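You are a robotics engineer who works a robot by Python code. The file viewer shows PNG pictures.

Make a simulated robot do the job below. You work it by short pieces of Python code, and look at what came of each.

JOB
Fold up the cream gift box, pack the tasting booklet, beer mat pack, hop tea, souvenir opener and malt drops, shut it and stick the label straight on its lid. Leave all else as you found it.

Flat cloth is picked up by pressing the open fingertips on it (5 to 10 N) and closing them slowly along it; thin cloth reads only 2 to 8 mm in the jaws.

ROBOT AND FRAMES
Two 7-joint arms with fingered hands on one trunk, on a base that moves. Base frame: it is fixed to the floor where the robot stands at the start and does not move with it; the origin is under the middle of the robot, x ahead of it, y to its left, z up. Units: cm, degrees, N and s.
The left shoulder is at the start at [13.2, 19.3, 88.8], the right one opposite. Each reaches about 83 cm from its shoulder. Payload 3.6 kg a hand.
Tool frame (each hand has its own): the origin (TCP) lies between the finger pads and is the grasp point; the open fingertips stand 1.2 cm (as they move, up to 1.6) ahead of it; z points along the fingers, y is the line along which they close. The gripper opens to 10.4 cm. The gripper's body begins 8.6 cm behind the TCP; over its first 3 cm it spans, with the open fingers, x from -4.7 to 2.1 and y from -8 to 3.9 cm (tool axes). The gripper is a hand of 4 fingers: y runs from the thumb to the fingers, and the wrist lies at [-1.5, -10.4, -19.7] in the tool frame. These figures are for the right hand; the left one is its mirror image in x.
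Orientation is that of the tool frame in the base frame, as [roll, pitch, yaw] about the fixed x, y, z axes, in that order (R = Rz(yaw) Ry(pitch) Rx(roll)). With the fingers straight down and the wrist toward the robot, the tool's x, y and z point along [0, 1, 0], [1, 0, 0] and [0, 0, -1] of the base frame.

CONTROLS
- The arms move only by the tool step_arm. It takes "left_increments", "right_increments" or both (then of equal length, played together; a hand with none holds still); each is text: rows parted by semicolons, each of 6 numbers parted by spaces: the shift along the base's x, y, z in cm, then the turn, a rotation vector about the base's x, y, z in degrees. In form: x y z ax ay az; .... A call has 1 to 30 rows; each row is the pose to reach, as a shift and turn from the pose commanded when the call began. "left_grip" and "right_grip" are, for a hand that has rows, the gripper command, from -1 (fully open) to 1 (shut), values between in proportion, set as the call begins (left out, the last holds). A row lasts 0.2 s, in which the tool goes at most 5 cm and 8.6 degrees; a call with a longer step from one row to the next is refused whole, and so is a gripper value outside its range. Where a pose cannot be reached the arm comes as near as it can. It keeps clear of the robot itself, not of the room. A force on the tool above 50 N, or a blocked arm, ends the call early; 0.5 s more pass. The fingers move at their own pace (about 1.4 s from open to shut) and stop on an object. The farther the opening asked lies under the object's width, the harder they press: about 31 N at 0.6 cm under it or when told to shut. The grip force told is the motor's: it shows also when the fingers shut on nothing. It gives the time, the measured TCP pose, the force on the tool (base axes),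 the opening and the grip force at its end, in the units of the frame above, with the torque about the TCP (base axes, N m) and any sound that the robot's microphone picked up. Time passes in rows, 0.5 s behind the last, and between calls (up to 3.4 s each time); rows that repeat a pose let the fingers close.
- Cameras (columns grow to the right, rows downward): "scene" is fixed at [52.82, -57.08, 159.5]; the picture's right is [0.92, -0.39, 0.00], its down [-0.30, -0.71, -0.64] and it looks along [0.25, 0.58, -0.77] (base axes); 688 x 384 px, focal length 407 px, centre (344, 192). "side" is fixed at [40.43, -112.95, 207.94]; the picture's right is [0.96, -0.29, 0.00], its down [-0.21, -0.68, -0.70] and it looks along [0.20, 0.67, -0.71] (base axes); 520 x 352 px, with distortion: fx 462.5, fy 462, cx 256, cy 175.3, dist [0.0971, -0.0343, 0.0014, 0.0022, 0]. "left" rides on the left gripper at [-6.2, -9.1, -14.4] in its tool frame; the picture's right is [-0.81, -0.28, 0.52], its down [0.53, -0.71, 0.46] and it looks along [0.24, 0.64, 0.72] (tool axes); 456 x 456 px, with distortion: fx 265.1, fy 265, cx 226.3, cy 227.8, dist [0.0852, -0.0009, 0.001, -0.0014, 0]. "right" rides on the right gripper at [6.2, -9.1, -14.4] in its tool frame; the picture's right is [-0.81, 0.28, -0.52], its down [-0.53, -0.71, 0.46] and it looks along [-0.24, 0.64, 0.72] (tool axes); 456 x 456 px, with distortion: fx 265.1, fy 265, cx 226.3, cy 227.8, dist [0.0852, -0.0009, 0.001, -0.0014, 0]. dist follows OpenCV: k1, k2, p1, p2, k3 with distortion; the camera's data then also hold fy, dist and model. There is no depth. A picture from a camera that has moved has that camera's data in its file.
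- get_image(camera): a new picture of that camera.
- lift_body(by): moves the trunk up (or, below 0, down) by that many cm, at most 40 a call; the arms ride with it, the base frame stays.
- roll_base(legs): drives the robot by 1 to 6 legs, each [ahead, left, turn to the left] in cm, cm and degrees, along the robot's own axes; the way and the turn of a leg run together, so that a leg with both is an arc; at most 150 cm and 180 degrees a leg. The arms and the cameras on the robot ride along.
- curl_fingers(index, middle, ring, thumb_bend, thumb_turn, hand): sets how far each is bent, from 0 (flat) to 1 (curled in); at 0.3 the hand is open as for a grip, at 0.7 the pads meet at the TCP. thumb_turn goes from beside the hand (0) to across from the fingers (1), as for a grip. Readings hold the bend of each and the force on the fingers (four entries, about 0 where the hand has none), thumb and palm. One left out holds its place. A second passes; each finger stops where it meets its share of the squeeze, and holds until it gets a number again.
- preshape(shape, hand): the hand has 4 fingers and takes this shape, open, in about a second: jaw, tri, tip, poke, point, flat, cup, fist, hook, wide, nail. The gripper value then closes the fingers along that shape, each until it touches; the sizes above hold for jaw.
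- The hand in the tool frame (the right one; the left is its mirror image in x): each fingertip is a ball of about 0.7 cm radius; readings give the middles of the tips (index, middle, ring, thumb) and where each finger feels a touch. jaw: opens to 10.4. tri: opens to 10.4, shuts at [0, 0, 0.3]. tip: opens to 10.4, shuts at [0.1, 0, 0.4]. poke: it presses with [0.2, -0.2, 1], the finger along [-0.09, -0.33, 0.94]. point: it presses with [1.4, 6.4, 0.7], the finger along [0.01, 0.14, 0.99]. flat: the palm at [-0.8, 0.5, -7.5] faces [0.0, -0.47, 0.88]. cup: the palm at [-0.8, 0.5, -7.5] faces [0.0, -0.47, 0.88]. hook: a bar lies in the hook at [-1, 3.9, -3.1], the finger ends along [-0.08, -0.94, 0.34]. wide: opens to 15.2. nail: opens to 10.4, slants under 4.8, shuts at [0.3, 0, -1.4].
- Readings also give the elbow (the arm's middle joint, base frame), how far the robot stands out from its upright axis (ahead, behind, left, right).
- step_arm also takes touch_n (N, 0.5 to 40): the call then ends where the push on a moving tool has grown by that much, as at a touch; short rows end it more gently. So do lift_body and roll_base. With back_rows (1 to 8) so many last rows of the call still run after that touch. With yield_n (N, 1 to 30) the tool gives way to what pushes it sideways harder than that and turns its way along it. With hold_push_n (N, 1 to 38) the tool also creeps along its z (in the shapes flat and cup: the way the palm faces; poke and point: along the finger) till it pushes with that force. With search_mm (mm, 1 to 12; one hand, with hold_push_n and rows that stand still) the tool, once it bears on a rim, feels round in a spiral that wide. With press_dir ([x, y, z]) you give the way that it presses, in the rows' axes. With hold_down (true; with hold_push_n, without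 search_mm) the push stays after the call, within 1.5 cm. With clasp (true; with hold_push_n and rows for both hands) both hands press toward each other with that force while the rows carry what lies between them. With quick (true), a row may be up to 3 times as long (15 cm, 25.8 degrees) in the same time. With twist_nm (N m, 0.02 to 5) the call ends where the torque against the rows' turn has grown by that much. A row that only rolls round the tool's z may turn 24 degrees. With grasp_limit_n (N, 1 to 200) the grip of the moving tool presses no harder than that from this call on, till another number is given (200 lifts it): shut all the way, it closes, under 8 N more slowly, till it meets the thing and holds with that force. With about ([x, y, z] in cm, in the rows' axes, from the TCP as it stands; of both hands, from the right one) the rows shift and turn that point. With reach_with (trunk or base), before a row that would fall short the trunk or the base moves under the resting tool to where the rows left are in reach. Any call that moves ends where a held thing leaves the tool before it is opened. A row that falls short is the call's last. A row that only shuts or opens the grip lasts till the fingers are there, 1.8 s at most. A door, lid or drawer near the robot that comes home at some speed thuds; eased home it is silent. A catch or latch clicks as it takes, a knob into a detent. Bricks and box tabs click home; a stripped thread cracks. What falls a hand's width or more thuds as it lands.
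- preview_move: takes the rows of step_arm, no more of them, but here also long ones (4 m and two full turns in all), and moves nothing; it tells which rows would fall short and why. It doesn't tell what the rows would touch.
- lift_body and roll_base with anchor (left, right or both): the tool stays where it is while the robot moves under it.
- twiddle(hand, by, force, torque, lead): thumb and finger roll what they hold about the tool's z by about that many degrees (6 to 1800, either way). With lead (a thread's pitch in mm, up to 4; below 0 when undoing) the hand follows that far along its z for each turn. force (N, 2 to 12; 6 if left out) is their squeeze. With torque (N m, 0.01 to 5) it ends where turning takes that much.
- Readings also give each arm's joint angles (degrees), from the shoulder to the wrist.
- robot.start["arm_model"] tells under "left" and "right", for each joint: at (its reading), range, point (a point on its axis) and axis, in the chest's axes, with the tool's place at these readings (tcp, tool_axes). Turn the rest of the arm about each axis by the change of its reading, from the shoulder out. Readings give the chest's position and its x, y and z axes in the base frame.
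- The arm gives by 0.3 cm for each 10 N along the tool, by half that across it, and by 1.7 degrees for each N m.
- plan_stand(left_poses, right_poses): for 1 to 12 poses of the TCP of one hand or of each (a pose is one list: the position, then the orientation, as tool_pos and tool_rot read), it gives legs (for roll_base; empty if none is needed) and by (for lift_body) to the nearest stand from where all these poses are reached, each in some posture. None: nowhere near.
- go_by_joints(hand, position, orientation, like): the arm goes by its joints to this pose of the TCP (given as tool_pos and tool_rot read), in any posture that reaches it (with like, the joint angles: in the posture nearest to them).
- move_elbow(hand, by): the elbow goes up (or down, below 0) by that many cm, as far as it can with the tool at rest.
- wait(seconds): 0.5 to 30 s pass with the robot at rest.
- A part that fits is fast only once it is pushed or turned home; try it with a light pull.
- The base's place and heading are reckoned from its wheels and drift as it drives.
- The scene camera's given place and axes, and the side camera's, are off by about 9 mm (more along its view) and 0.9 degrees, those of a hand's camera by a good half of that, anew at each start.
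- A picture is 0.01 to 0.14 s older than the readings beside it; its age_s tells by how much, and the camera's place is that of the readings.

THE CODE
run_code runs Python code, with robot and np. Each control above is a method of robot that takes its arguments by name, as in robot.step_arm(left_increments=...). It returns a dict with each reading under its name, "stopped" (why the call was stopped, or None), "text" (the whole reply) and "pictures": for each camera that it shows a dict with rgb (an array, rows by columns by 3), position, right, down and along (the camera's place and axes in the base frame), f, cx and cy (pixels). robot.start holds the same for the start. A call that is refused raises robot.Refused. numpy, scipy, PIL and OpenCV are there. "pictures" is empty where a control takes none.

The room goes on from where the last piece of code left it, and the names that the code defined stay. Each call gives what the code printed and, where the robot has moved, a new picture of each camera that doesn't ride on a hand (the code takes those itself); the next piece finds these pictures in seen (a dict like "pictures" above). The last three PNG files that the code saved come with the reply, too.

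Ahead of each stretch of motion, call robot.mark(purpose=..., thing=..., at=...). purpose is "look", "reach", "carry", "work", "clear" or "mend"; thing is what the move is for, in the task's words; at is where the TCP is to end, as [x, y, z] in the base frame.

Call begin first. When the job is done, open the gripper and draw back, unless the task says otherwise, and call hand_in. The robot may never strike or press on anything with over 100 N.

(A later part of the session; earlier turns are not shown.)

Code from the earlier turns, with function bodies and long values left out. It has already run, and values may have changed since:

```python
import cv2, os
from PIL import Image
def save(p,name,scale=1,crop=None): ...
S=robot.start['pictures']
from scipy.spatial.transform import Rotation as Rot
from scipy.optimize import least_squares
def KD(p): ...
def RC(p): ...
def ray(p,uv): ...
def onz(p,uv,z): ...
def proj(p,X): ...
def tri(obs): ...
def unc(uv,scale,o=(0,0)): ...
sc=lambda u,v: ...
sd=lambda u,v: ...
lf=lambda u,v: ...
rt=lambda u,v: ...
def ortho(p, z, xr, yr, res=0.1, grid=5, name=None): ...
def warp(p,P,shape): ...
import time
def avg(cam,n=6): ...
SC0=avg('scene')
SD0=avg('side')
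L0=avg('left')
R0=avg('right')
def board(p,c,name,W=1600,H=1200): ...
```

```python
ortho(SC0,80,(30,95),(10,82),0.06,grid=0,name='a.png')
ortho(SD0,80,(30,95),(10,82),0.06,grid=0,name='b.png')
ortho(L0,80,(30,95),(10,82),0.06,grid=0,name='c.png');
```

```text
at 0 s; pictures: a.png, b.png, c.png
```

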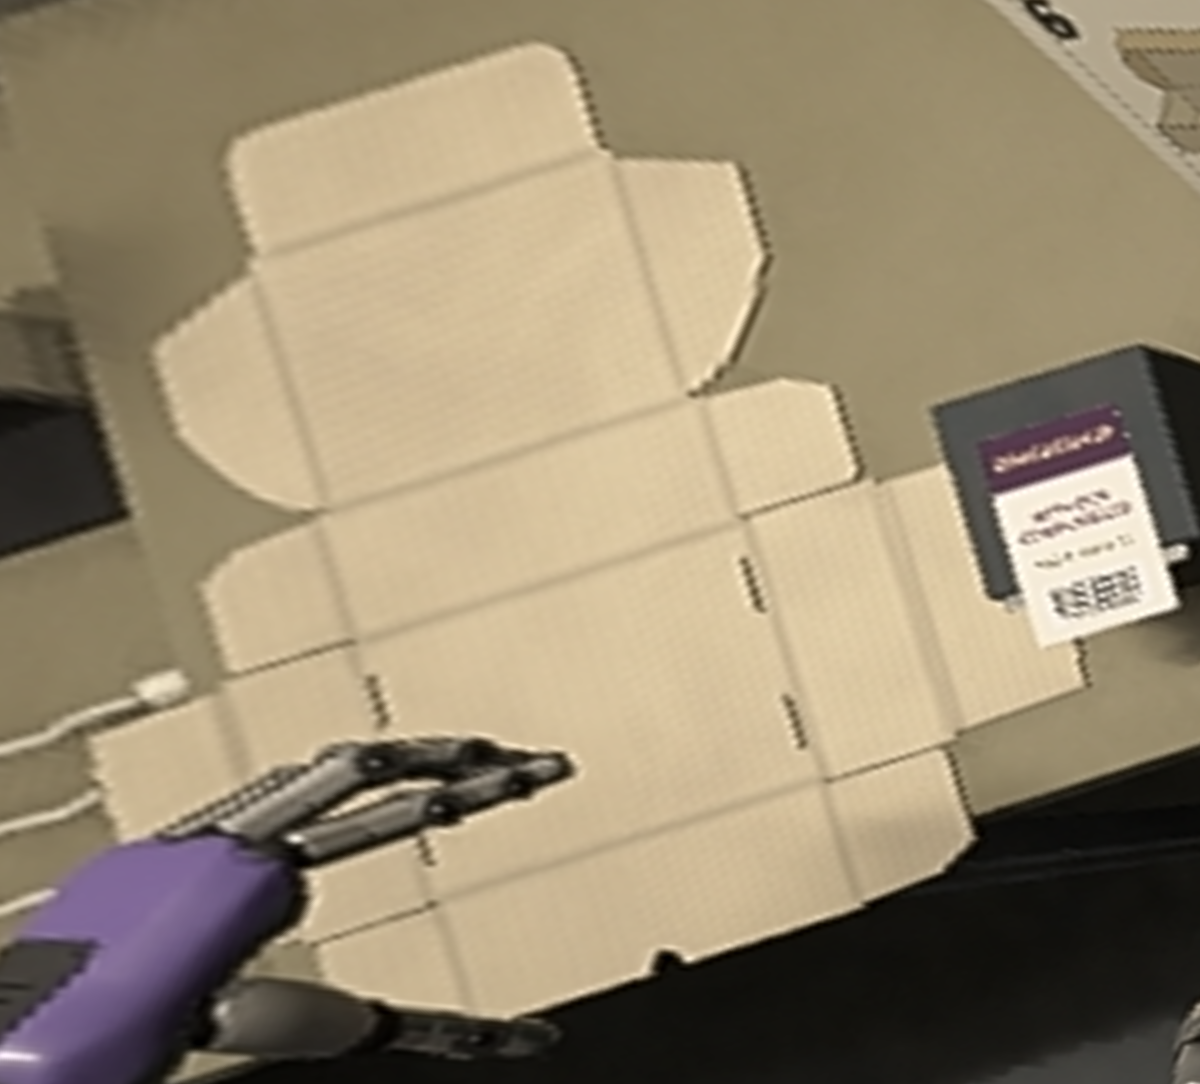

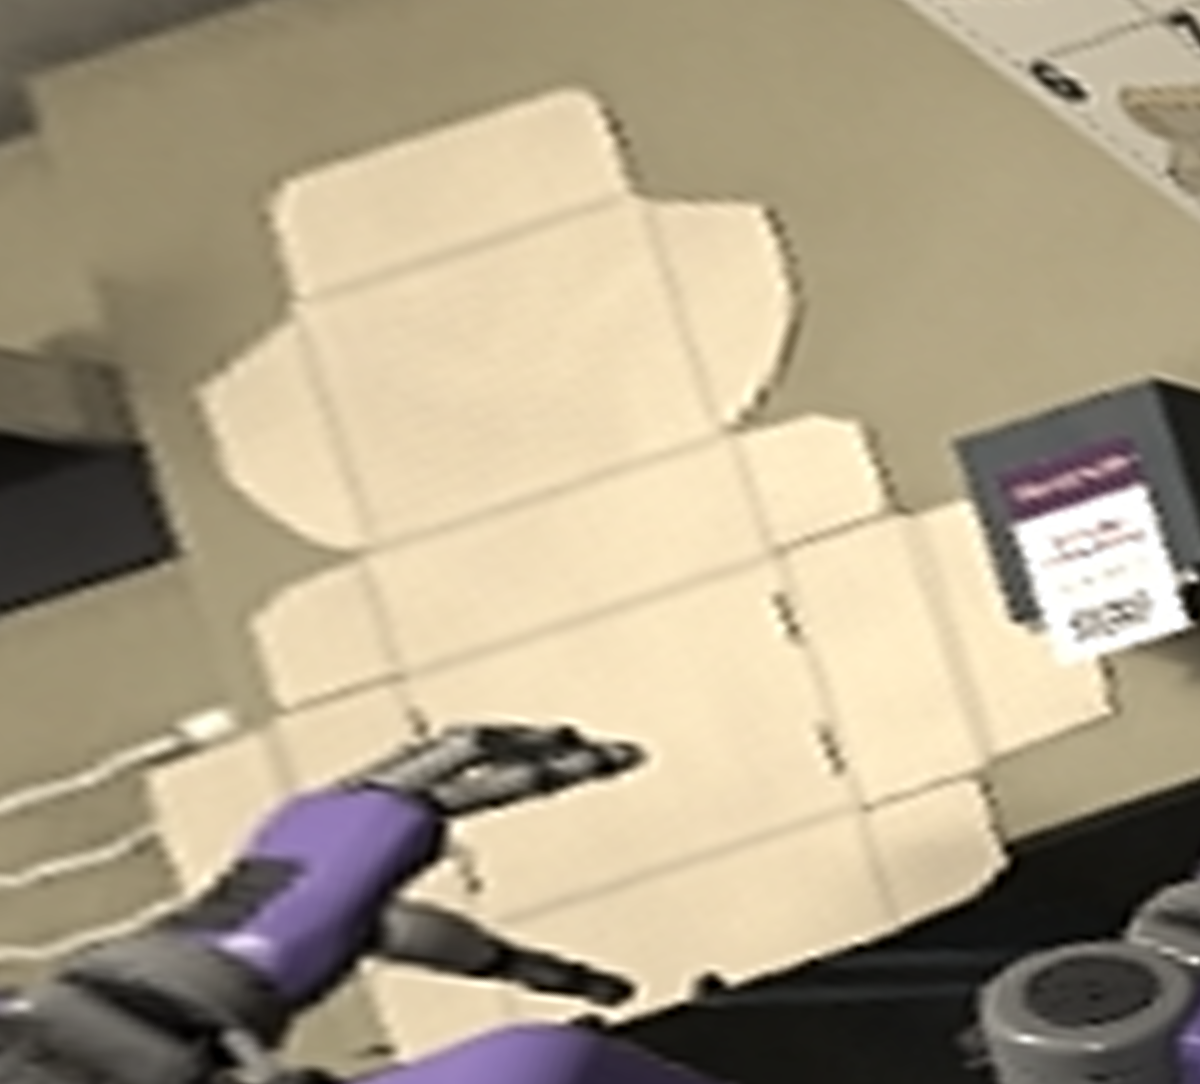

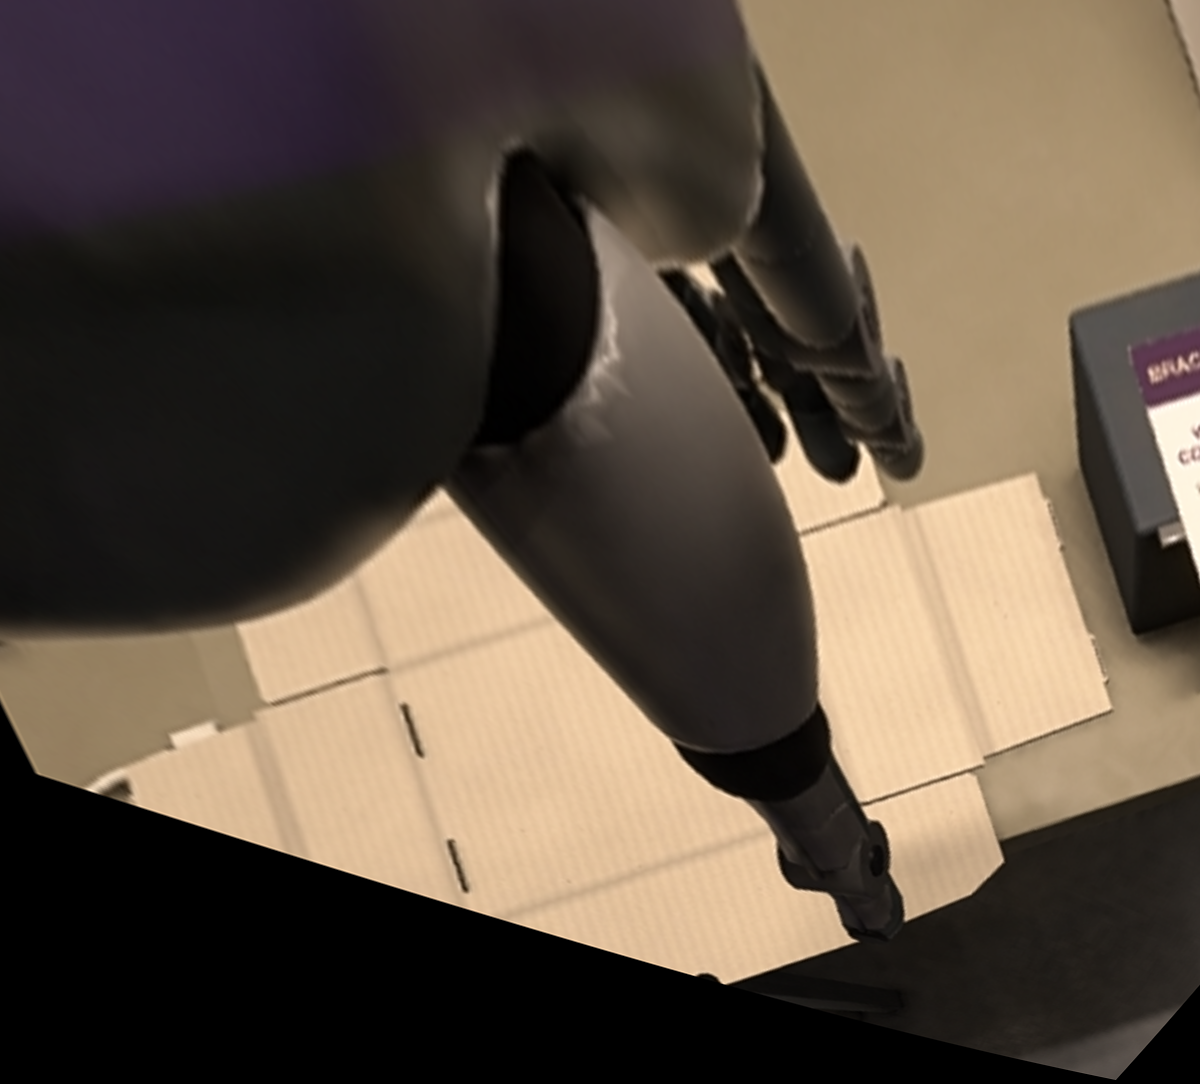

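```python
def o2p(p,c,r,z=80,x1=95,y1=82,res=0.06): return (p,tuple(proj(p,[x1-r*res,y1-c*res,z])[0]))
CAM={'sc':SC0,'sd':SD0,'l':L0,'r':R0}
def O(n,c,r,**k): return (n,o2p(CAM[n],c,r,**k)[1])
def O2(n,c,r): return O(n,c,r,x1=125,y1=85,res=0.1)
planar={
'tipF':[O('sc',1087,685),O('sd',1112,712),O('l',1111,709)],
'slotLB':[O('sc',377,699),O('l',412,729)],
'baseBL':[O('sc',357,641),O('sd',403,676),O('l',387,669)],
'baseBR':[O('sc',745,517),O('sd',781,549)],
'baseFR':[O('sc',826,780),O('sd',862,808)],
'slotRB':[O('sc',752,584),O('sd',787,617)],
'slotRF':[O('sc',794,720),O('sd',830,748)],
'earFRc':[O('sc',975,837),O('sd',1008,860),O('l',1003,861)],
'earFRo':[O('sc',947,748),O('sd',979,777),O('l',974,773)],
'earBLo':[O('sc',233,674),O('sd',284,709),O('l',270,702)],
'lidTL':[O('sc',252,262),O('sd',297,303)],
'lidTR':[O('sc',610,152),O('sd',638,196)],
'flapR':[O('sc',740,163),O('sd',766,205)],
'flapL':[O('sc',153,351),O('sd',198,392)],
'notch':[O('sc',666,953),O('sd',708,976),O('l',707,973)],
'tipBL':[O('sc',88,737),O('sd',147,771)],
}
free={
'dispTopBR':[('sc',unc((970,672),5,(120,35))),('sd',unc((851,840),6,(100,30))),('l',unc((597,211),2)),('r',unc((172,78),2))],
'labelFR':[('sc',unc((695,795),5,(120,35))),('sd',unc((640,912),6,(100,30))),('l',unc((733,284),2)),('r',unc((40,183),2))],
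'labelFL':[('sc',unc((606,694),5,(120,35))),('sd',unc((577,835),6,(100,30))),('l',unc((640,380),2))],
'labelBL':[('sc',unc((808,586),5,(120,35))),('sd',unc((727,767),6,(100,30))),('l',unc((526,317),2))],
'labelBR':[('sc',unc((897,672),5,(120,35))),('sd',unc((793,832),6,(100,30))),('l',unc((602,240),2)),('r',unc((120,71),2))],
'boardBL':[('sc',unc((40,608),5,(340,55))),('sd',unc((82,518),6,(250,90))),('l',unc((625,697),6,(180,0))),('r',unc((60,315),5,(100,0)))],
'boardTR':[('sc',unc((1183,561),5,(340,55))),('sd',unc((817,512),6,(250,90))),('r',unc((1451,46),5,(100,0)))],
'boardTL':[('sc',unc((291,44),5,(340,55))),('sd',unc((288,108),6,(250,90)))],
'boardBR':[('sc',unc((724,1169),5,(340,55))),('sd',unc((541,951),6,(250,90)))],
'hole':[('sc',unc((172,851),5,(340,55))),('sd',unc((157,706),6,(250,90))),('l',unc((1133,318),6,(180,0))),('r',unc((481,640),5,(100,0)))],
'tin':[O2('sc',1053,587),O2('sd',1058,602),('r',unc((449,429),2))],
'bookBL':[('sc',unc((415,1019),5,(340,55))),('sd',unc((325,835),6,(250,90))),('r',unc((774,757),5,(100,0)))],
}
def toolT(r,h):
    return np.array(r[h+'_tool_pos'],float),Rot.from_euler('xyz',r[h+'_tool_rot'],degrees=True).as_matrix()
def tipsW(r,h):
    p,Rm=toolT(r,h); return p+np.array(r[h+'_fingertips'])@Rm.T
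def adj(p,d):
    q=dict(p); Rm=Rot.from_rotvec(np.radians(d[3:])).as_matrix()
    q['position']=np.array(p['position'])+d[:3]
    M=RC(p)
    q['right'],q['down'],q['along']=[Rm@a for a in M]; return q
tl=tipsW(robot.start,'left');tr=tipsW(robot.start,'right')
known=[(tl[0],'sc',unc((368,395),5,(120,35))),(tl[3],'sc',unc((82,457),5,(120,35))),(tl[3],'sd',unc((226,632),6,(100,30))),(tl[0],'sd',unc((425,598),6,(100,30)))]
names=list(CAM)
def run():
    P0=[tri([(CAM[n],uv) for n,uv in v])[0] for v in free.values()]
    Q0=[onz(CAM[v[0][0]],v[0][1],80)[:2] for v in planar.values()]
    x0=np.r_[np.zeros(24),80,np.ravel(P0),np.ravel(Q0)]
    def f(x):
        C={n:adj(CAM[n],x[6*i:6*i+6]) for i,n in enumerate(names)}; r=[]
        for i,n in enumerate(names):
            s=1 if i<2 else .55; r+=list(x[6*i:6*i+3]/(.6*s))+list(x[6*i+3:6*i+6]/(.55*s))
        P=x[25:25+3*len(free)].reshape(-1,3);Q=x[25+3*len(free):].reshape(-1,2)
        for X,v in zip(P,free.values()):
            for n,uv in v: r+=list((proj(C[n],X)[0]-uv)/.6)
        for X,v in zip(Q,planar.values()):
            for n,uv in v: r+=list((proj(C[n],[X[0],X[1],x[24]])[0]-uv)/.5)
        for X,n,uv in known: r+=list((proj(C[n],X)[0]-uv)/1.5)
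        return np.array(r)
    s=least_squares(f,x0,loss='soft_l1'); return s
s=run();x=s.x
print(x[:24].reshape(4,6),x[24],np.sqrt(np.mean(s.fun**2)),s.fun[-8:])
DC={n:x[6*i:6*i+6].copy() for i,n in enumerate(names)}
P=x[25:25+3*len(free)].reshape(-1,3);Q=x[25+3*len(free):].reshape(-1,2)
for k,X in zip(free,P):print(k,X)
for k,X in zip(planar,Q):print(k,X)
```

```text
[[-1.39  0.08 -1.44 -0.16 -0.14  0.5 ]
 [-0.1  -0.08  0.15 -0.01  0.08 -0.02]
 [ 0.    0.08  0.18 -0.45  0.53  0.03]
 [-0.01 -0.05  0.01  0.23 -0.14  0.12]] 80.02291256923813 0.5255522143919938 [-0.67  0.11 -0.01 -0.39  0.01 -0.01 -0.1   0.57]
dispTopBR [70.11  5.68 87.18]
labelFR [56.37  3.5  87.4 ]
labelFL [53.99 10.76 87.41]
labelBL [64.78 14.23 87.27]
labelBR [66.93  6.84 87.42]
boardBL [79.32  6.39 80.29]
boardTR [107.21 -28.3  106.6 ]
boardTL [ 93.49  11.81 106.25]
boardBR [ 93.32 -33.18  80.3 ]
hole [ 78.93 -10.02  80.5 ]
tin [ 64.43 -21.32  80.67]
bookBL [ 84.88 -22.17  80.47]
tipF [52.1  15.15]
slotLB [50.77 56.68]
baseBL [54.26 58.04]
baseBR [61.77 35.2 ]
baseFR [46.32 30.31]
slotRB [57.79 34.78]
slotRF [49.86 32.22]
earFRc [43.04 21.62]
earFRo [48.26 23.34]
earBLo [52.29 64.99]
lidTL [76.5  64.21]
lidTR [83.08 43.47]
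flapR [82.52 35.83]
flapL [71.2  70.01]
notch [36.27 39.35]
tipBL [48.5  73.37]
at 0 s; pictures: none, as the robot has not moved
```

```python
TH=np.radians(17.9); OT=np.array([50.29,44.18,80.0])
RT=Rot.from_euler('z',TH).as_matrix()
def W(t): return OT+np.asarray(t,float)@RT.T      # table->world
def T(w): return (np.asarray(w,float)-OT)@RT      # world->table
def fix(p,cam):
    if cam=='scene': return adj(p,DC['sc'])
    if cam=='side': return adj(p,DC['sd'])
    return p
SC=fix(SC0,'scene');SD=fix(SD0,'side')
def orthoT(p,z,ur,vr,res=0.1,grid=5,name=None):
    us=np.arange(ur[1],ur[0],-res); vs=np.arange(vr[1],vr[0],-res)
    X,Y=np.meshgrid(us,vs,indexing='ij')
    im=warp(p,W(np.stack([X.ravel(),Y.ravel(),np.full(X.size,z)],1)),X.shape)
    if grid:
        ov=im.copy()
        for x in np.arange(np.ceil(ur[0]/grid)*grid,ur[1],grid):
            r=int(round((ur[1]-x)/res)); cv2.line(ov,(0,r),(im.shape[1],r),(0,255,255),1)
            for I in (im,ov): cv2.putText(I,'%g'%x,(2,r-2),0,0.45,(255,0,0),1)
        for y in np.arange(np.ceil(vr[0]/grid)*grid,vr[1],grid):
            c=int(round((vr[1]-y)/res)); cv2.line(ov,(c,0),(c,im.shape[0]),(0,255,255),1)
            for I in (im,ov): cv2.putText(I,'%g'%y,(c+2,12),0,0.45,(255,0,0),1)
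        im=cv2.addWeighted(im,0.75,ov,0.25,0)
    if name: Image.fromarray(im).save(name)
    return im
orthoT(SC,0,(-20,45),(-40,35),0.06,name='a.png')
orthoT(SD,0,(-50,60),(-110,70),0.125,grid=10,name='b.png')
for k,X in zip(free,P):print(k,T(X))
for k,X in zip(planar,Q):print(k,T([*X,80])[:2])
print('robot',T([0,0,0]))
```

```text
dispTopBR [  7.02 -42.73   7.18]
labelFR [ -6.72 -40.58   7.4 ]
labelFL [ -6.75 -32.93   7.41]
labelBL [  4.58 -32.95   7.27]
labelBR [  4.36 -40.65   7.42]
boardBL [ 16.   -44.88   0.29]
boardTR [ 31.89 -86.47  26.6 ]
boardTL [ 31.16 -44.08  26.25]
boardBR [ 17.17 -86.84   0.3 ]
hole [ 10.6  -60.38   0.5 ]
tin [ -6.68 -66.67   0.67]
bookBL [ 12.52 -73.77   0.47]
tipF [ -7.2  -28.18]
slotLB [ 4.3  11.75]
baseBL [ 8.03 11.97]
baseBR [  8.16 -12.07]
baseFR [ -8.04 -11.98]
slotRB [  4.25 -11.25]
slotRF [ -4.09 -11.24]
earFRc [-13.84 -19.24]
earFRo [ -8.33 -19.21]
earBLo [ 8.3  19.19]
lidTL [31.09 11.  ]
lidTR [ 30.99 -10.75]
flapR [ 28.11 -17.85]
flapL [27.84 18.15]
notch [-14.82  -0.28]
tipBL [ 7.27 28.33]
robot [-61.43 -26.58 -80.  ]
at 0 s; pictures: a.png, b.png
```

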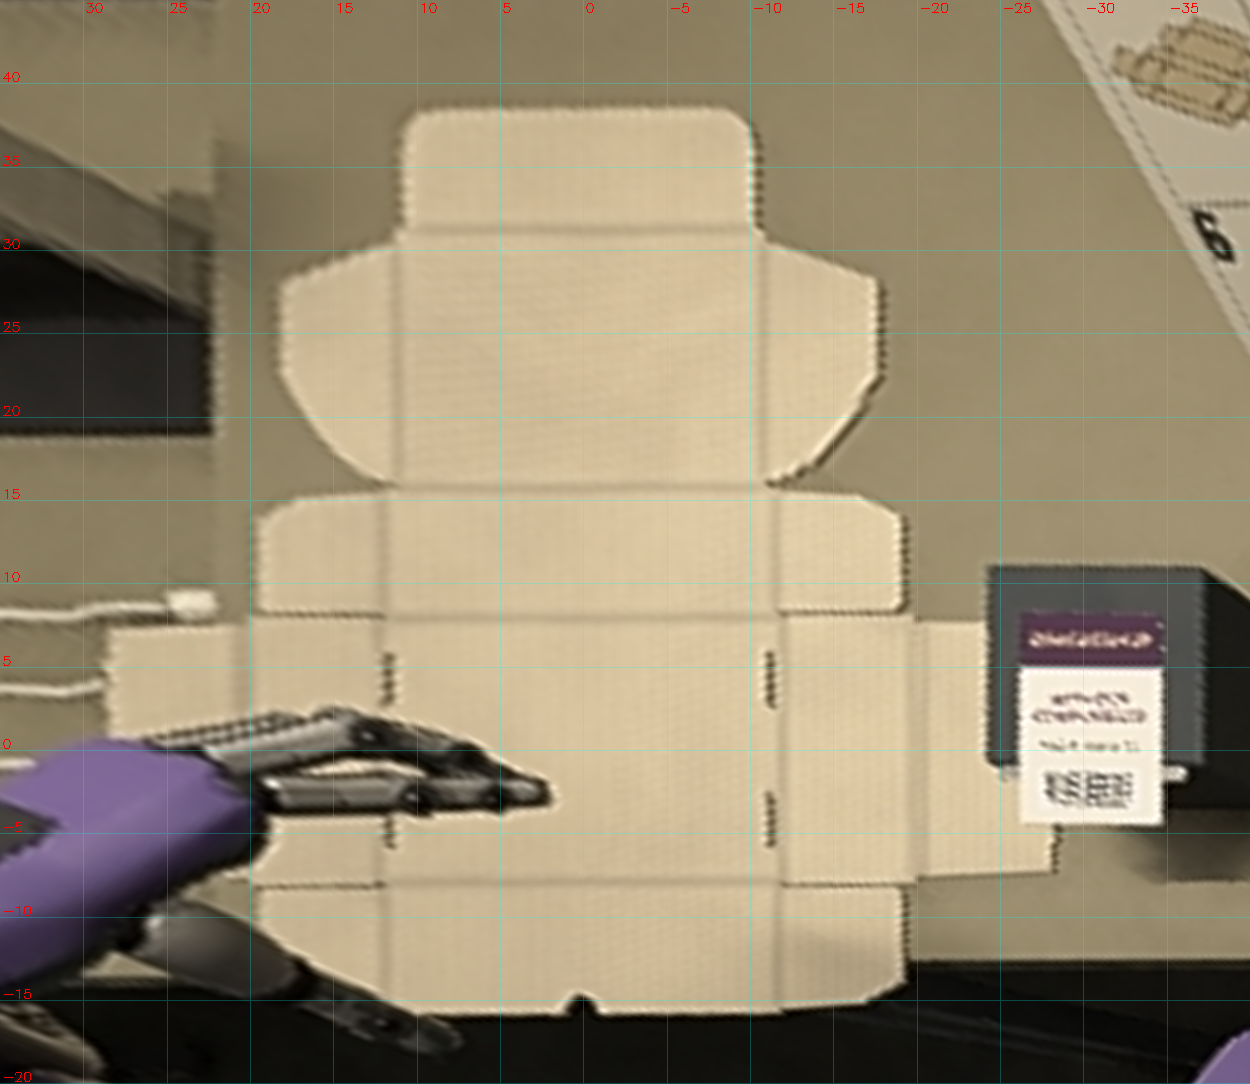

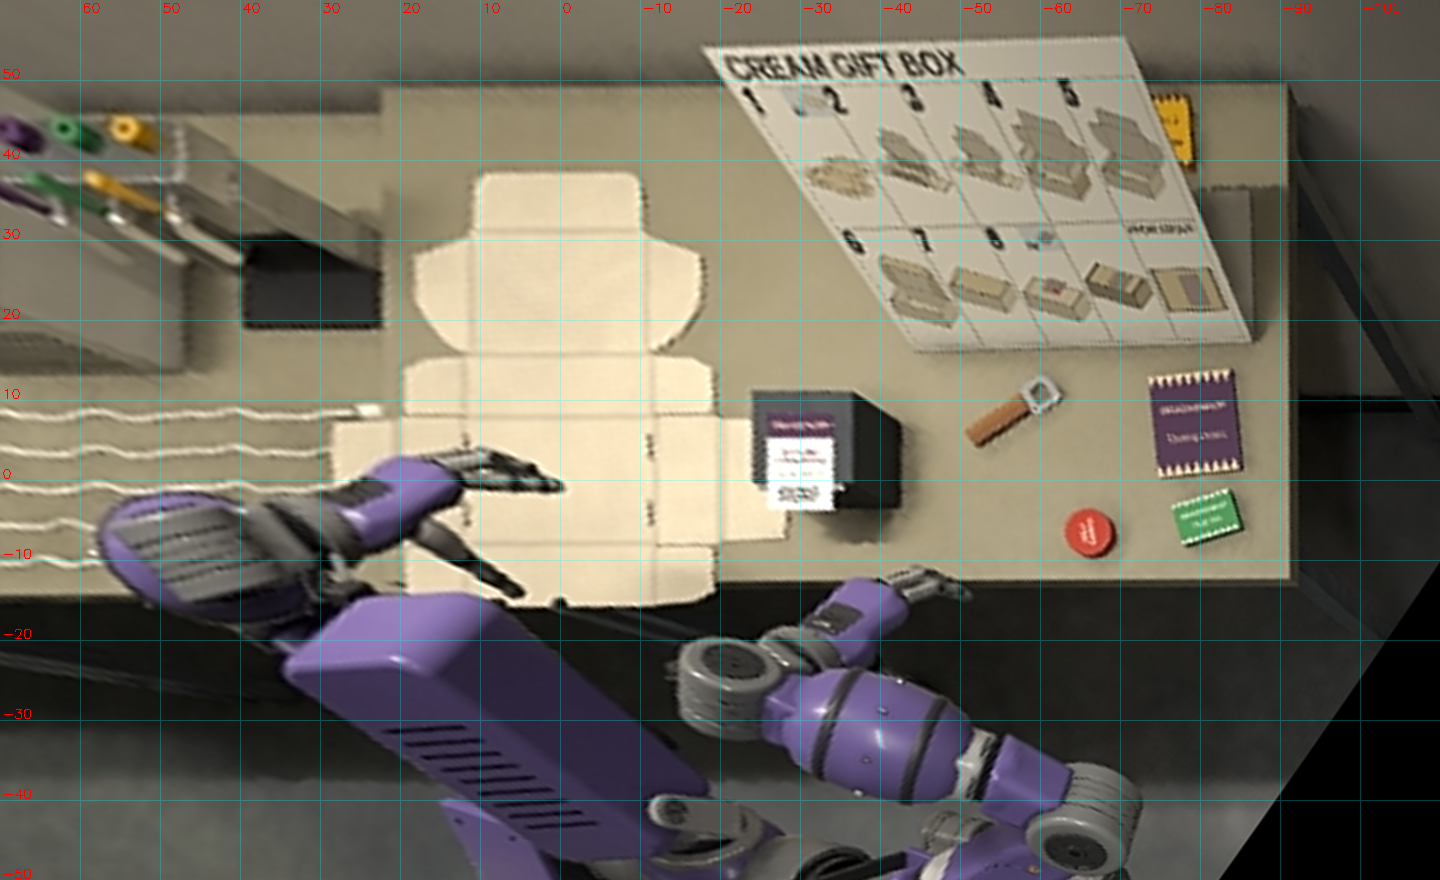

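```python
save(SC0,'a.png',6,(130,0,300,110))
save(SD0,'b.png',9,(125,20,245,115))
o=np.hstack([cv2.resize(SC0['rgb'][45:140,85:210],None,fx=5,fy=5,interpolation=cv2.INTER_CUBIC),cv2.resize(SC0['rgb'][205:300,150:275],None,fx=5,fy=5,interpolation=cv2.INTER_CUBIC)])
Image.fromarray(o).save('c.png')
```

```text
at 0 s; pictures: a.png, b.png, c.png
```

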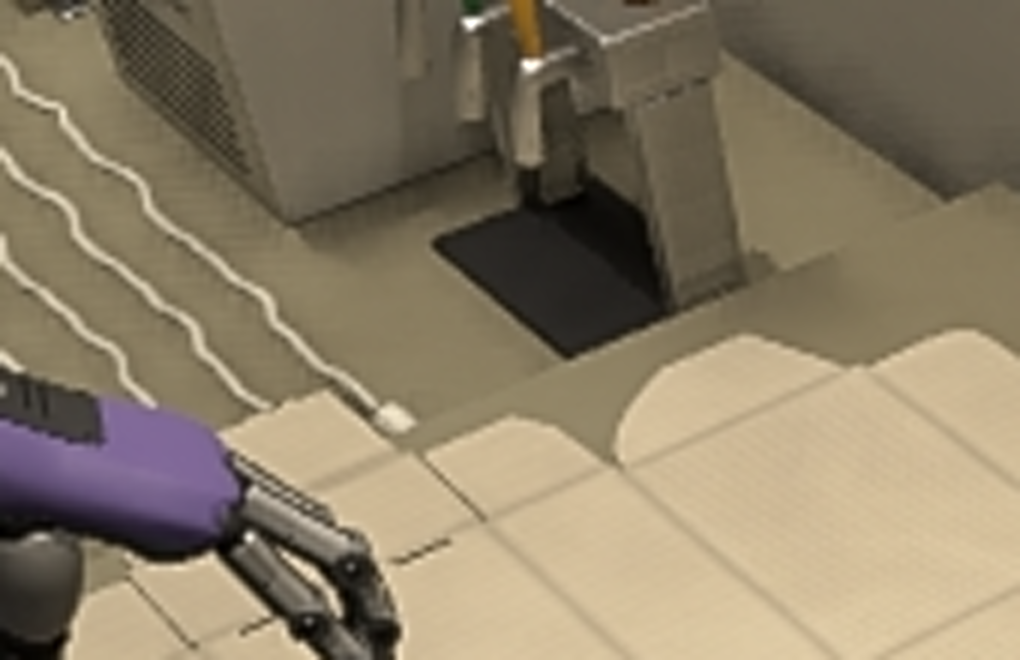

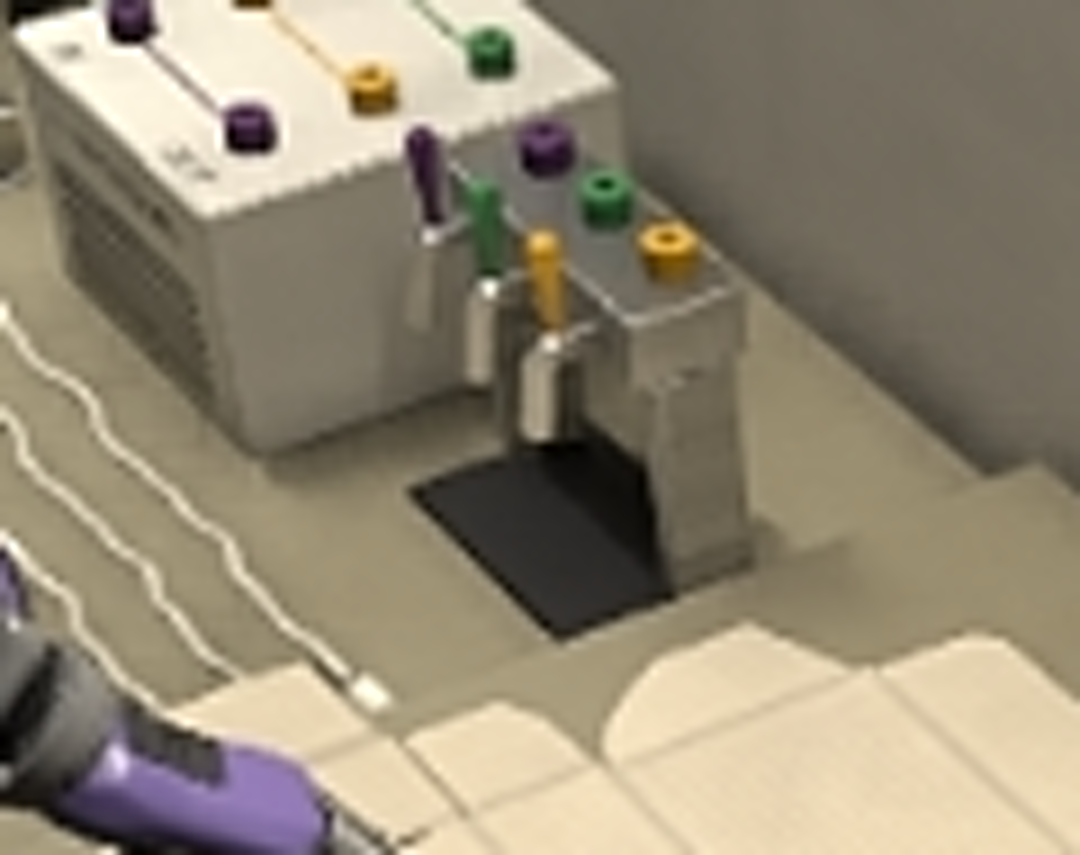

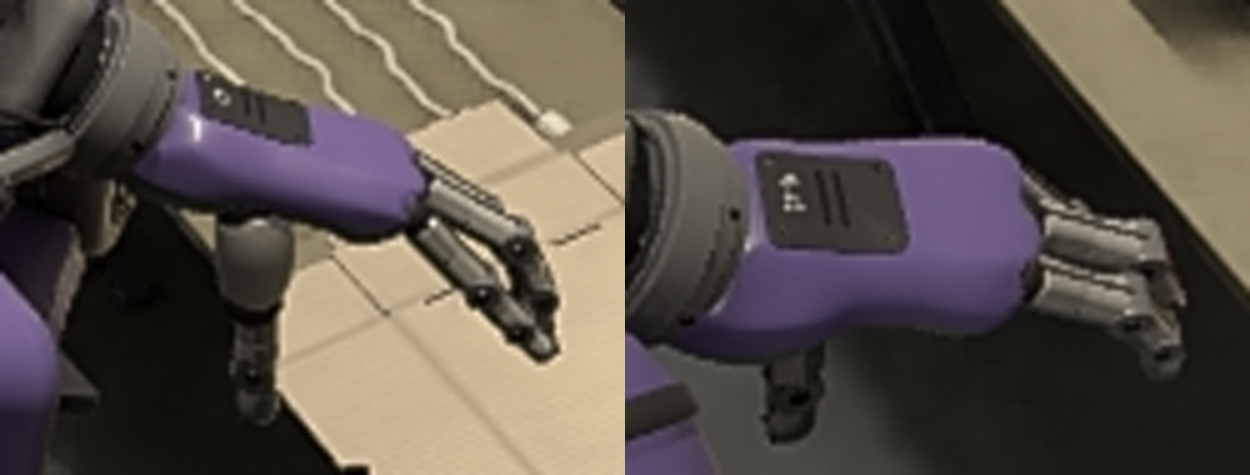

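```python
a=lambda u,v:(SC,unc((u,v),6,(130,0))); b=lambda u,v:(SD,unc((u,v),9,(125,20)))
for k,v in {'tray FL':[a(432,241),b(408,490)],'cooler FR':[a(290,224),b(258,455)],'plug':[a(395,417),b(370,691),(adj(L0,DC['l']),o2p(L0,195,735)[1])],'tower top FR':[a(603,42),b(632,320)],'tower top BR':[a(708,3),b(737,290)],'spout':[a(528,165),b(540,440)],'tap':[a(530,65),b(550,345)],'table BL':[a(1003,183),b(1032,463)]}.items():
    X,e=tri(v);print(k,T(X),e)
for z in (-2,-4,-6): print(z,T(onz(SD,b(408,490)[1],80+z)),T(onz(SD,b(672,590)[1],80+z)),T(onz(SD,b(258,455)[1],80+z)))

AM=robot.start['arm_model']
def fk(h,q,full=False):
    m=AM[h];Rm=np.eye(3);t=np.zeros(3);pts=[];axs=[]
    for i in range(7):
        p=np.array(m['point'][i]);ax=np.array(m['axis'][i]);ax=ax/np.linalg.norm(ax)
        pts.append(Rm@p+t);axs.append(Rm@ax)
        Ri=Rot.from_rotvec(ax*np.radians(q[i]-m['at'][i])).as_matrix()
        t=t+Rm@(p-Ri@p);Rm=Rm@Ri
    P=Rm@np.array(m['tcp'])+t; Rt=Rm@np.array(m['tool_axes']).T
    return (P,Rt,np.array(pts),np.array(axs)) if full else (P,Rt)
r=robot.start
Cp=np.array(r['chest position']);Ca=np.array(r['chest axes']).T
for h in('left','right'):
    P_,R_,pt,ax=fk(h,r[h+'_joint angles'],True);print(Cp+Ca@P_,Ca@R_,Cp+pt@Ca.T)
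```

```text
tray FL [21.37 44.77 -3.62] [0.09 0.09]
cooler FR [15.87 52.83 -3.8 ] [0.11 0.11]
plug [10.14 27.28 -2.44] [0.01 0.02 0.02]
tower top FR [27.34 26.71 13.91] [0.09 0.09]
tower top BR [32.   23.29 15.78] [0.13 0.13]
spout [21.48 26.91  8.84] [0.06 0.06]
tap [22.85 26.92 13.95] [0.05 0.05]
table BL [48.23 21.07  0.75] [0.3 0.3]
-2 [20.29 42.37 -2.  ] [27.57 25.73 -2.  ] [14.99 50.19 -2.  ]
-4 [21.49 45.28 -4.  ] [28.88 28.38 -4.  ] [16.11 53.22 -4.  ]
-6 [22.69 48.18 -6.  ] [30.19 31.03 -6.  ] [17.23 56.24 -6.  ]
[ 42.12  20.96 100.  ] [[ 0.  1. -0.]
 [ 1. -0.  0.]
 [ 0. -0. -1.]] [[ 13.14  12.55  88.72]
 [ 13.14  19.35  88.72]
 [ 17.32  27.2   91.66]
 [ 28.    44.11 100.92]
 [ 30.26  38.22 108.24]
 [ 31.71  22.44 119.75]
 [ 35.02  22.44 115.35]]
[ 44.7  -18.55  95.96] [[-0.  1.  0.]
 [ 1.  0. -0.]
 [-0.  0. -1.]] [[ 13.14 -12.37  88.72]
 [ 13.14 -19.17  88.72]
 [ 18.33 -26.68  90.81]
 [ 31.54 -42.79  97.98]
 [ 33.74 -36.34 104.86]
 [ 34.24 -20.03 115.68]
 [ 37.56 -20.04 111.29]]
at 0 s; pictures: none, as the robot has not moved
```

```python
ST={'r':robot.start}
def brief(r,hands=('left','right')):
    ST['r']=r
    s=f"t={r['time_s']} stopped={r['stopped']}"
    for h in hands:
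        s+=f"\n {h[0].upper()} T={Tr(r[h+'_tool_pos'])} F={np.array(r[h+'_force'])@RTr()} w={r[h+'_gripper_width']} g={r[h+'_grasp_force']} q={np.array(r[h+'_joint angles']).round(0)}"
        if max(np.abs(r[h+'_finger forces']))>0.05: s+=f" ff={r[h+'_finger forces']}"
    ex=[k for k in r if k not in robot.start]
    for k in ex: s+=f"\n {k}: {r[k]}"
    print(s)
# reported (odometry) frame -> table frame; REG is corrected after drives
REG={'o':OT.copy(),'R':RT.copy()}
def RTr(): return REG['R']
def Tr(w): return (np.asarray(w,float)-REG['o'])@REG['R']
def Wr(t): return REG['o']+np.asarray(t,float)@REG['R'].T
robot.mark(purpose='reach',thing='cream gift box',at=list(W([0,0,10])))
r=robot.lift_body(by=25,anchor='both');brief(r);print(r['text'])
```

```text
t=4.3 stopped=None
 L T=[-14.88 -19.71  20.04] F=[ 0.38 -0.12  0.  ] w=10.35 g=0.2 q=[130.  73. -86. 142.  68. -83.  70.] ff=[0.1, 0.1, 0.0, 0.0, 0.0, 0.0]
 R T=[-24.5  -58.09  15.99] F=[-0.35 -0.1  -0.7 ] w=10.37 g=0.1 q=[114.  66. -79. 138.  57. -84.  72.] ff=[0.1, 0.1, 0.0, 0.0, 0.0, 0.0]
time_s: 4.3
left_tool_pos: [42.19, 20.85, 100.04]
left_tool_rot: [180.0, 0.0, 90.1]
left_force: [0.4, 0.0, 0.0]
left_wrist_torque: [-0.02, -0.01, -0.02]
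left_gripper_width: 10.35
left_grasp_force: 0.2
left_shape: jaw
left_bend: [0.3, 0.3, 0.3, 0.3, 0.97]
left_finger forces: [0.1, 0.1, 0.0, 0.0, 0.0, 0.0]
left_fingertips: [[-0.58, 5.83, 0.27], [1.06, 5.89, 0.39], [2.87, 6.01, 0.0], [0.05, -5.86, 0.19]]
left_joint angles: [130.4, 72.9, -86.1, 142.1, 67.9, -83.0, 70.3]
left_elbow: [19.19, 48.19, 116.17]
right_tool_pos: [44.83, -18.63, 95.99]
right_tool_rot: [180.0, 0.0, 90.0]
right_force: [-0.3, -0.2, -0.7]
right_wrist_torque: [0.03, -0.02, -0.01]
right_gripper_width: 10.37
right_grasp_force: 0.1
right_shape: jaw
right_bend: [0.3, 0.3, 0.3, 0.3, 0.97]
right_finger forces: [0.1, 0.1, 0.0, 0.0, 0.0, 0.0]
right_fingertips: [[0.72, 5.78, 0.2], [-1.13, 5.91, 0.45], [-2.8, 5.89, 0.05], [-0.02, -5.91, 0.19]]
right_joint angles: [113.8, 65.9, -78.6, 138.4, 57.2, -84.1, 72.5]
right_elbow: [22.91, -46.27, 112.8]
trunk travel left (down, up): [-37.5, 16.1]
robot x, y, heading: [-0.35, -0.02, 0.0]
stands out: [52.4, 26.7, 54.3, 52.9]
chest position: [5.79, -0.07, 114.91]
chest axes: [[0.8637, 0.0, -0.504], [0.0, 1.0, 0.0], [0.504, 0.0, 0.8637]]
at 4 s; pictures: scene, side
```

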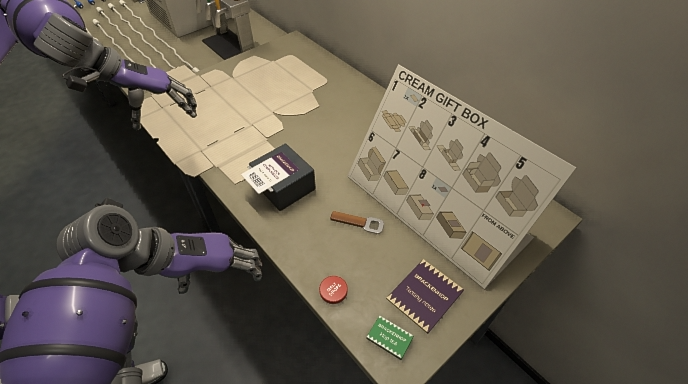

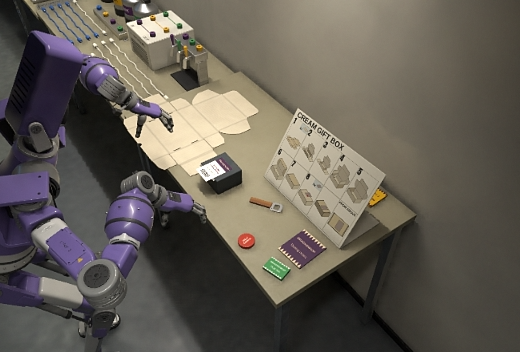

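```python
def unit(v): v=np.asarray(v,float); return v/np.linalg.norm(v)
def Rz(a): return Rot.from_euler('z',a,degrees=True).as_matrix()
def Rax(ax,a): return Rot.from_rotvec(unit(ax)*np.radians(a)).as_matrix()
A_=unit([0,.88,.47]);N_=unit([0,-.47,.88]);BP=np.array([[1,0,0],A_,N_]).T   # palm axes in the tool frame
def palmR(yaw,slant,roll=0):
    """tool rotation (table frame): flat fingers point to yaw, slant down; roll 0 = palm down; roll about the fingers (right-hand rule)"""
    a=Rz(yaw)@np.array([np.cos(np.radians(slant)),0,-np.sin(np.radians(slant))])
    n=Rz(yaw)@np.array([-np.sin(np.radians(slant)),0,-np.cos(np.radians(slant))])
    n=Rax(a,roll)@n
    return np.array([np.cross(a,n),a,n]).T@BP.T
def downR(yaw,tilt=0,roll=0):
    """z down, thumb->fingers along yaw; tilt>0 points the tips forward"""
    R0=np.array([[0,1,0],[1,0,0],[0,0,-1.]]).T
    return Rz(yaw)@Rax([1,0,0],roll)@Rax([0,-1,0],tilt)@R0
def ik(h,p,Rm,q0,it=60,bias=0.02,qn=None):
    rg=np.array(AM[h]['range']);q=np.clip(np.array(q0,float),rg[:,0],rg[:,1])
    for k in range(it):
        P_,R_,pt,ax=fk(h,q,True)
        e=np.r_[p-P_,20*Rot.from_matrix(Rm@R_.T).as_rotvec()]
        if np.linalg.norm(e)<0.02 and k>3:break
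        J=np.vstack([np.cross(ax,P_-pt).T,20*ax.T])
        w=np.ones(7)
        for _ in range(3):
            Jw=J*w; dq=w*(Jw.T@np.linalg.solve(Jw@Jw.T+0.5*np.eye(6),e))
            hit=((q<=rg[:,0]+1e-6)&(dq<0))|((q>=rg[:,1]-1e-6)&(dq>0))
            if not hit.any():break
            w[hit]=0
        dq=np.degrees(dq);m=np.abs(dq).max()
        if m>15:dq*=15/m
        q=np.clip(q+dq,rg[:,0],rg[:,1])
    return q,np.linalg.norm(e)
def chestT(r=None):
    r=r or ST['r']; return Tr(r['chest position']),RTr().T@np.array(r['chest axes']).T
TIPF=np.array([0.9,10.6,-2.6])
def tipPose(tip,Rm,off): return np.array(tip,float)-Rm@off,Rm
mir=lambda v:np.array([-v[0],v[1],v[2]])
keys=[('left','front0',*tipPose([-14,3,-2],palmR(-45,20),TIPF)),
('left','front0b',*tipPose([-14,3,-2],palmR(-20,25),TIPF)),
('left','front1',*tipPose([-6,3,6],palmR(-30,25),TIPF)),
('left','lid0',*tipPose([19,11,1.2],palmR(-65,20),TIPF)),
('left','lid1',*tipPose([5,9,11],palmR(-90,20),TIPF)),
('left','earB',*tipPose([12,17,3],palmR(-90,45),TIPF)),
('left','earF',*tipPose([-10,17,3],palmR(-30,45),TIPF)),
('left','side0',*tipPose([0,26,-1.5],palmR(-90,20),TIPF)),
('left','side1',*tipPose([0,5,9],palmR(-90,20),TIPF)),
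('left','squeeze',np.array([0,11.5,3]),downR(-90)),
('right','hold',np.array([2,-2,1]),downR(50)),
('right','pinch',np.array([-8,6,5]),downR(0)),
('right','side0',*tipPose([0,-25,1],palmR(90,25),mir(TIPF))),
('right','earB',*tipPose([12,-17,3],palmR(90,45),mir(TIPF))),
('right','squeeze',np.array([0,-11.5,3]),downR(90)),
]
Ca=np.array(r['chest axes']).T
for u0 in(-44,-48,-52):
    print('stand',u0); Cp=np.array([u0+6.1,0,34.9])
    for h,n,p,Rm in keys:
        q,e=ik(h,Ca.T@(p-Cp),Ca.T@Rm,[70,35,-40,100,0,-30,0] if 0 else [80,45,-60,110,60,-60,60])
        pt=fk(h,q,True)[2]@Ca.T+Cp
        print('  ',h[0],n,round(e,1),q.round(0),'elb',pt[3].round(0),'wr',pt[5].round(0))
```

```text
stand -44
   l front0 1.2 [ 35.  69. -78. 144. -23. -42.  58.] elb [-35.  47.  20.] wr [-30.  21.  11.]
   l front0b 2.3 [ 41.  43. -99. 144. -37. -91.  74.] elb [-32.  38.   9.] wr [-35.  10.  12.]
   l front1 6.2 [ 90.  53. -95. 144.  29. -70.  67.] elb [-18.  42.  23.] wr [-17.  13.  20.]
   l lid0 0.0 [ 79.  47. -58.  75. 102. -53. -58.] elb [-18.  40.  20.] wr [10. 32. 15.]
   l lid1 0.0 [ 82.  58. -53.  96. 111. -72. -64.] elb [-21.  44.  24.] wr [ 6. 32. 25.]
   l earB 0.0 [ 95.  48. -64.  75.  91. -84. -68.] elb [-15.  41.  25.] wr [13. 32. 26.]
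   l earF 5.2 [ 88.  89. -84. 144.  69. -57.  27.] elb [-33.  50.  32.] wr [-16.  29.  24.]
   l side0 0.0 [  63.   66.  -49.   72.  121.  -76. -103.] elb [-26.  47.  22.] wr [ 1. 49. 12.]
   l side1 0.0 [ 78.  62. -57. 110. 107. -62. -57.] elb [-23.  46.  24.] wr [ 1. 28. 23.]
   l squeeze 0.0 [ 84.  53. -65. 110.  94. -64. -44.] elb [-19.  43.  23.] wr [ 1. 22. 23.]
   r hold 0.0 [ 85.  41. -74. 118.  48. -60.  25.] elb [-15. -38.  20.] wr [ -4. -11.  21.]
   r pinch 0.0 [  96.   11.  -92.  129.   31. -114.  106.] elb [ -8. -22.  21.] wr [-18.   5.  25.]
   r side0 0.0 [ 67.  70. -51.  82. 117. -74. -94.] elb [-27. -48.  25.] wr [  1. -47.  17.]
   r earB 0.0 [ 95.  48. -64.  75.  91. -84. -68.] elb [-15. -41.  25.] wr [ 13. -32.  26.]
   r squeeze 0.0 [ 84.  53. -65. 110.  94. -64. -44.] elb [-19. -43.  23.] wr [  2. -22.  23.]
stand -48
   l front0 0.0 [ 43.  67. -76. 144.  -9. -45.  51.] elb [-36.  47.  20.] wr [-30.  20.  12.]
   l front0b 1.8 [ 50.  44. -95. 144. -24. -89.  74.] elb [-32.  39.  11.] wr [-34.  10.  12.]
   l front1 3.5 [ 86.  54. -88. 144.  27. -71.  63.] elb [-23.  43.  22.] wr [-20.  14.  21.]
   l lid0 0.0 [ 84.  39. -57.  60. 102. -58. -65.] elb [-18.  37.  20.] wr [10. 32. 15.]
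   l lid1 0.0 [ 86.  51. -53.  84. 109. -77. -68.] elb [-22.  42.  23.] wr [ 6. 32. 25.]
   l earB 0.0 [ 99.  40. -65.  60.  90. -86. -75.] elb [-16.  37.  26.] wr [13. 32. 26.]
   l earF 2.8 [ 85.  84. -78. 144.  64. -63.  33.] elb [-35.  50.  31.] wr [-19.  27.  25.]
   l side0 0.0 [  71.   58.  -50.   60.  116.  -82. -104.] elb [-27.  44.  21.] wr [ 1. 49. 12.]
   l side1 0.0 [ 81.  55. -57. 100. 107. -67. -60.] elb [-24.  44.  23.] wr [ 1. 28. 23.]
   l squeeze 0.0 [ 86.  48. -64. 100.  95. -67. -49.] elb [-21.  41.  22.] wr [ 1. 22. 23.]
   r hold 0.0 [ 87.  38. -73. 109.  53. -58.  19.] elb [-18. -36.  20.] wr [ -4. -11.  21.]
   r pinch 0.0 [  87.   12.  -81.  124.   23. -113.   90.] elb [-14. -23.  17.] wr [-18.   5.  25.]
   r side0 0.0 [ 73.  63. -52.  72. 113. -80. -94.] elb [-28. -46.  23.] wr [  1. -47.  17.]
   r earB 0.0 [ 99.  40. -65.  60.  90. -86. -75.] elb [-16. -37.  26.] wr [ 13. -32.  26.]
   r squeeze 0.0 [ 86.  48. -64. 100.  95. -67. -49.] elb [-21. -41.  22.] wr [  2. -22.  23.]
stand -52
   l front0 0.0 [ 49.  66. -74. 140.   2. -44.  47.] elb [-38.  47.  20.] wr [-30.  20.  12.]
   l front0b 0.5 [ 55.  46. -88. 144. -12. -85.  72.] elb [-34.  40.  12.] wr [-34.  11.  14.]
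   l front1 0.7 [ 77.  54. -77. 144.  25. -73.  58.] elb [-29.  43.  20.] wr [-24.  14.  22.]
   l lid0 0.0 [ 90.  29. -55.  39. 103. -63. -75.] elb [-19.  32.  21.] wr [10. 32. 15.]
   l lid1 0.0 [ 90.  44. -54.  71. 108. -81. -72.] elb [-22.  39.  23.] wr [ 6. 32. 25.]
   l earB 0.0 [105.  29. -66.  37.  89. -87. -86.] elb [-16.  32.  27.] wr [13. 32. 26.]
   l earF 0.4 [ 78.  80. -68. 144.  59. -68.  36.] elb [-38.  50.  29.] wr [-22.  25.  25.]
   l side0 0.0 [  80.   48.  -52.   43.  112.  -88. -108.] elb [-26.  41.  21.] wr [ 1. 49. 12.]
   l side1 0.0 [ 84.  49. -56.  89. 107. -71. -63.] elb [-25.  41.  22.] wr [ 1. 28. 23.]
   l squeeze 0.0 [ 89.  42. -63.  88.  97. -70. -54.] elb [-22.  38.  22.] wr [ 1. 22. 23.]
   r hold 0.0 [ 90.  34. -73.  99.  58. -56.  12.] elb [-20. -35.  21.] wr [ -4. -11.  21.]
   r pinch 0.0 [  89.   13.  -80.  117.   25. -107.   87.] elb [-17. -24.  18.] wr [-18.   5.  25.]
   r side0 0.0 [ 80.  54. -53.  58. 110. -85. -97.] elb [-28. -43.  22.] wr [  1. -47.  17.]
   r earB 0.0 [105.  29. -66.  36.  89. -87. -86.] elb [-16. -32.  27.] wr [ 13. -32.  26.]
   r squeeze 0.0 [ 89.  42. -63.  88.  97. -70. -54.] elb [-22. -38.  22.] wr [  2. -22.  23.]
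at 4 s; pictures: none, as the robot has not moved
```

```python
robot.mark(purpose='reach',thing='cream gift box',at=list(W([-6,-18,16])))
r=robot.roll_base(legs=[[6.4,27.9,17.9]]);brief(r);print(r['robot x, y, heading'],Tr([*r['robot x, y, heading'][:2],0]),r['stands out'])
r=robot.preshape(shape='flat',hand='left');brief(r);print(r['left_fingertips'],r['left_bend'])
L1=avg('left',3);R1=avg('right',3);SC1=fix(avg('scene',3),'scene');r1=r
save(L1,'a.png',2);save(R1,'b.png',2);save(SC1,'c.png',4,(90,0,390,230))
```

```text
t=7.5 stopped=None
 L T=[-8.08 20.64 20.19] F=[-1.42  0.14 -0.7 ] w=10.35 g=0.0 q=[130.  73. -86. 142.  68. -83.  70.] ff=[0.1, 0.0, 0.0, 0.0, 0.0, 0.0]
 R T=[ -5.92 -18.84  16.02] F=[ 0.64 -0.94 -0.1 ] w=10.37 g=0.0 q=[114.  66. -78. 138.  57. -84.  72.] ff=[0.1, 0.0, 0.1, 0.0, 0.0, 0.0]
[2.09, 28.73, 17.3] [-50.62   0.11 -80.  ] [52.4, 26.7, 54.3, 53.0]
t=8.4 stopped=None
 L T=[-7.98 20.82 20.08] F=[-0.32 -0.   -0.1 ] w=9.6 g=0.1 q=[130.  73. -86. 142.  68. -83.  70.] ff=[0.1, 0.0, 0.0, 0.0, 0.0, 0.1]
 R T=[ -5.78 -18.69  15.92] F=[-0.38  0.12  0.  ] w=10.37 g=0.0 q=[114.  66. -78. 138.  57. -84.  72.]
[[-1.08, 9.44, -2.17], [1.12, 10.3, -1.75], [3.21, 9.47, -2.05], [-4.69, 5.31, -4.47]] [0.02, 0.02, 0.02, 0.33, 0.13]
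at 8 s; pictures: scene, side, a.png, b.png, c.png
```

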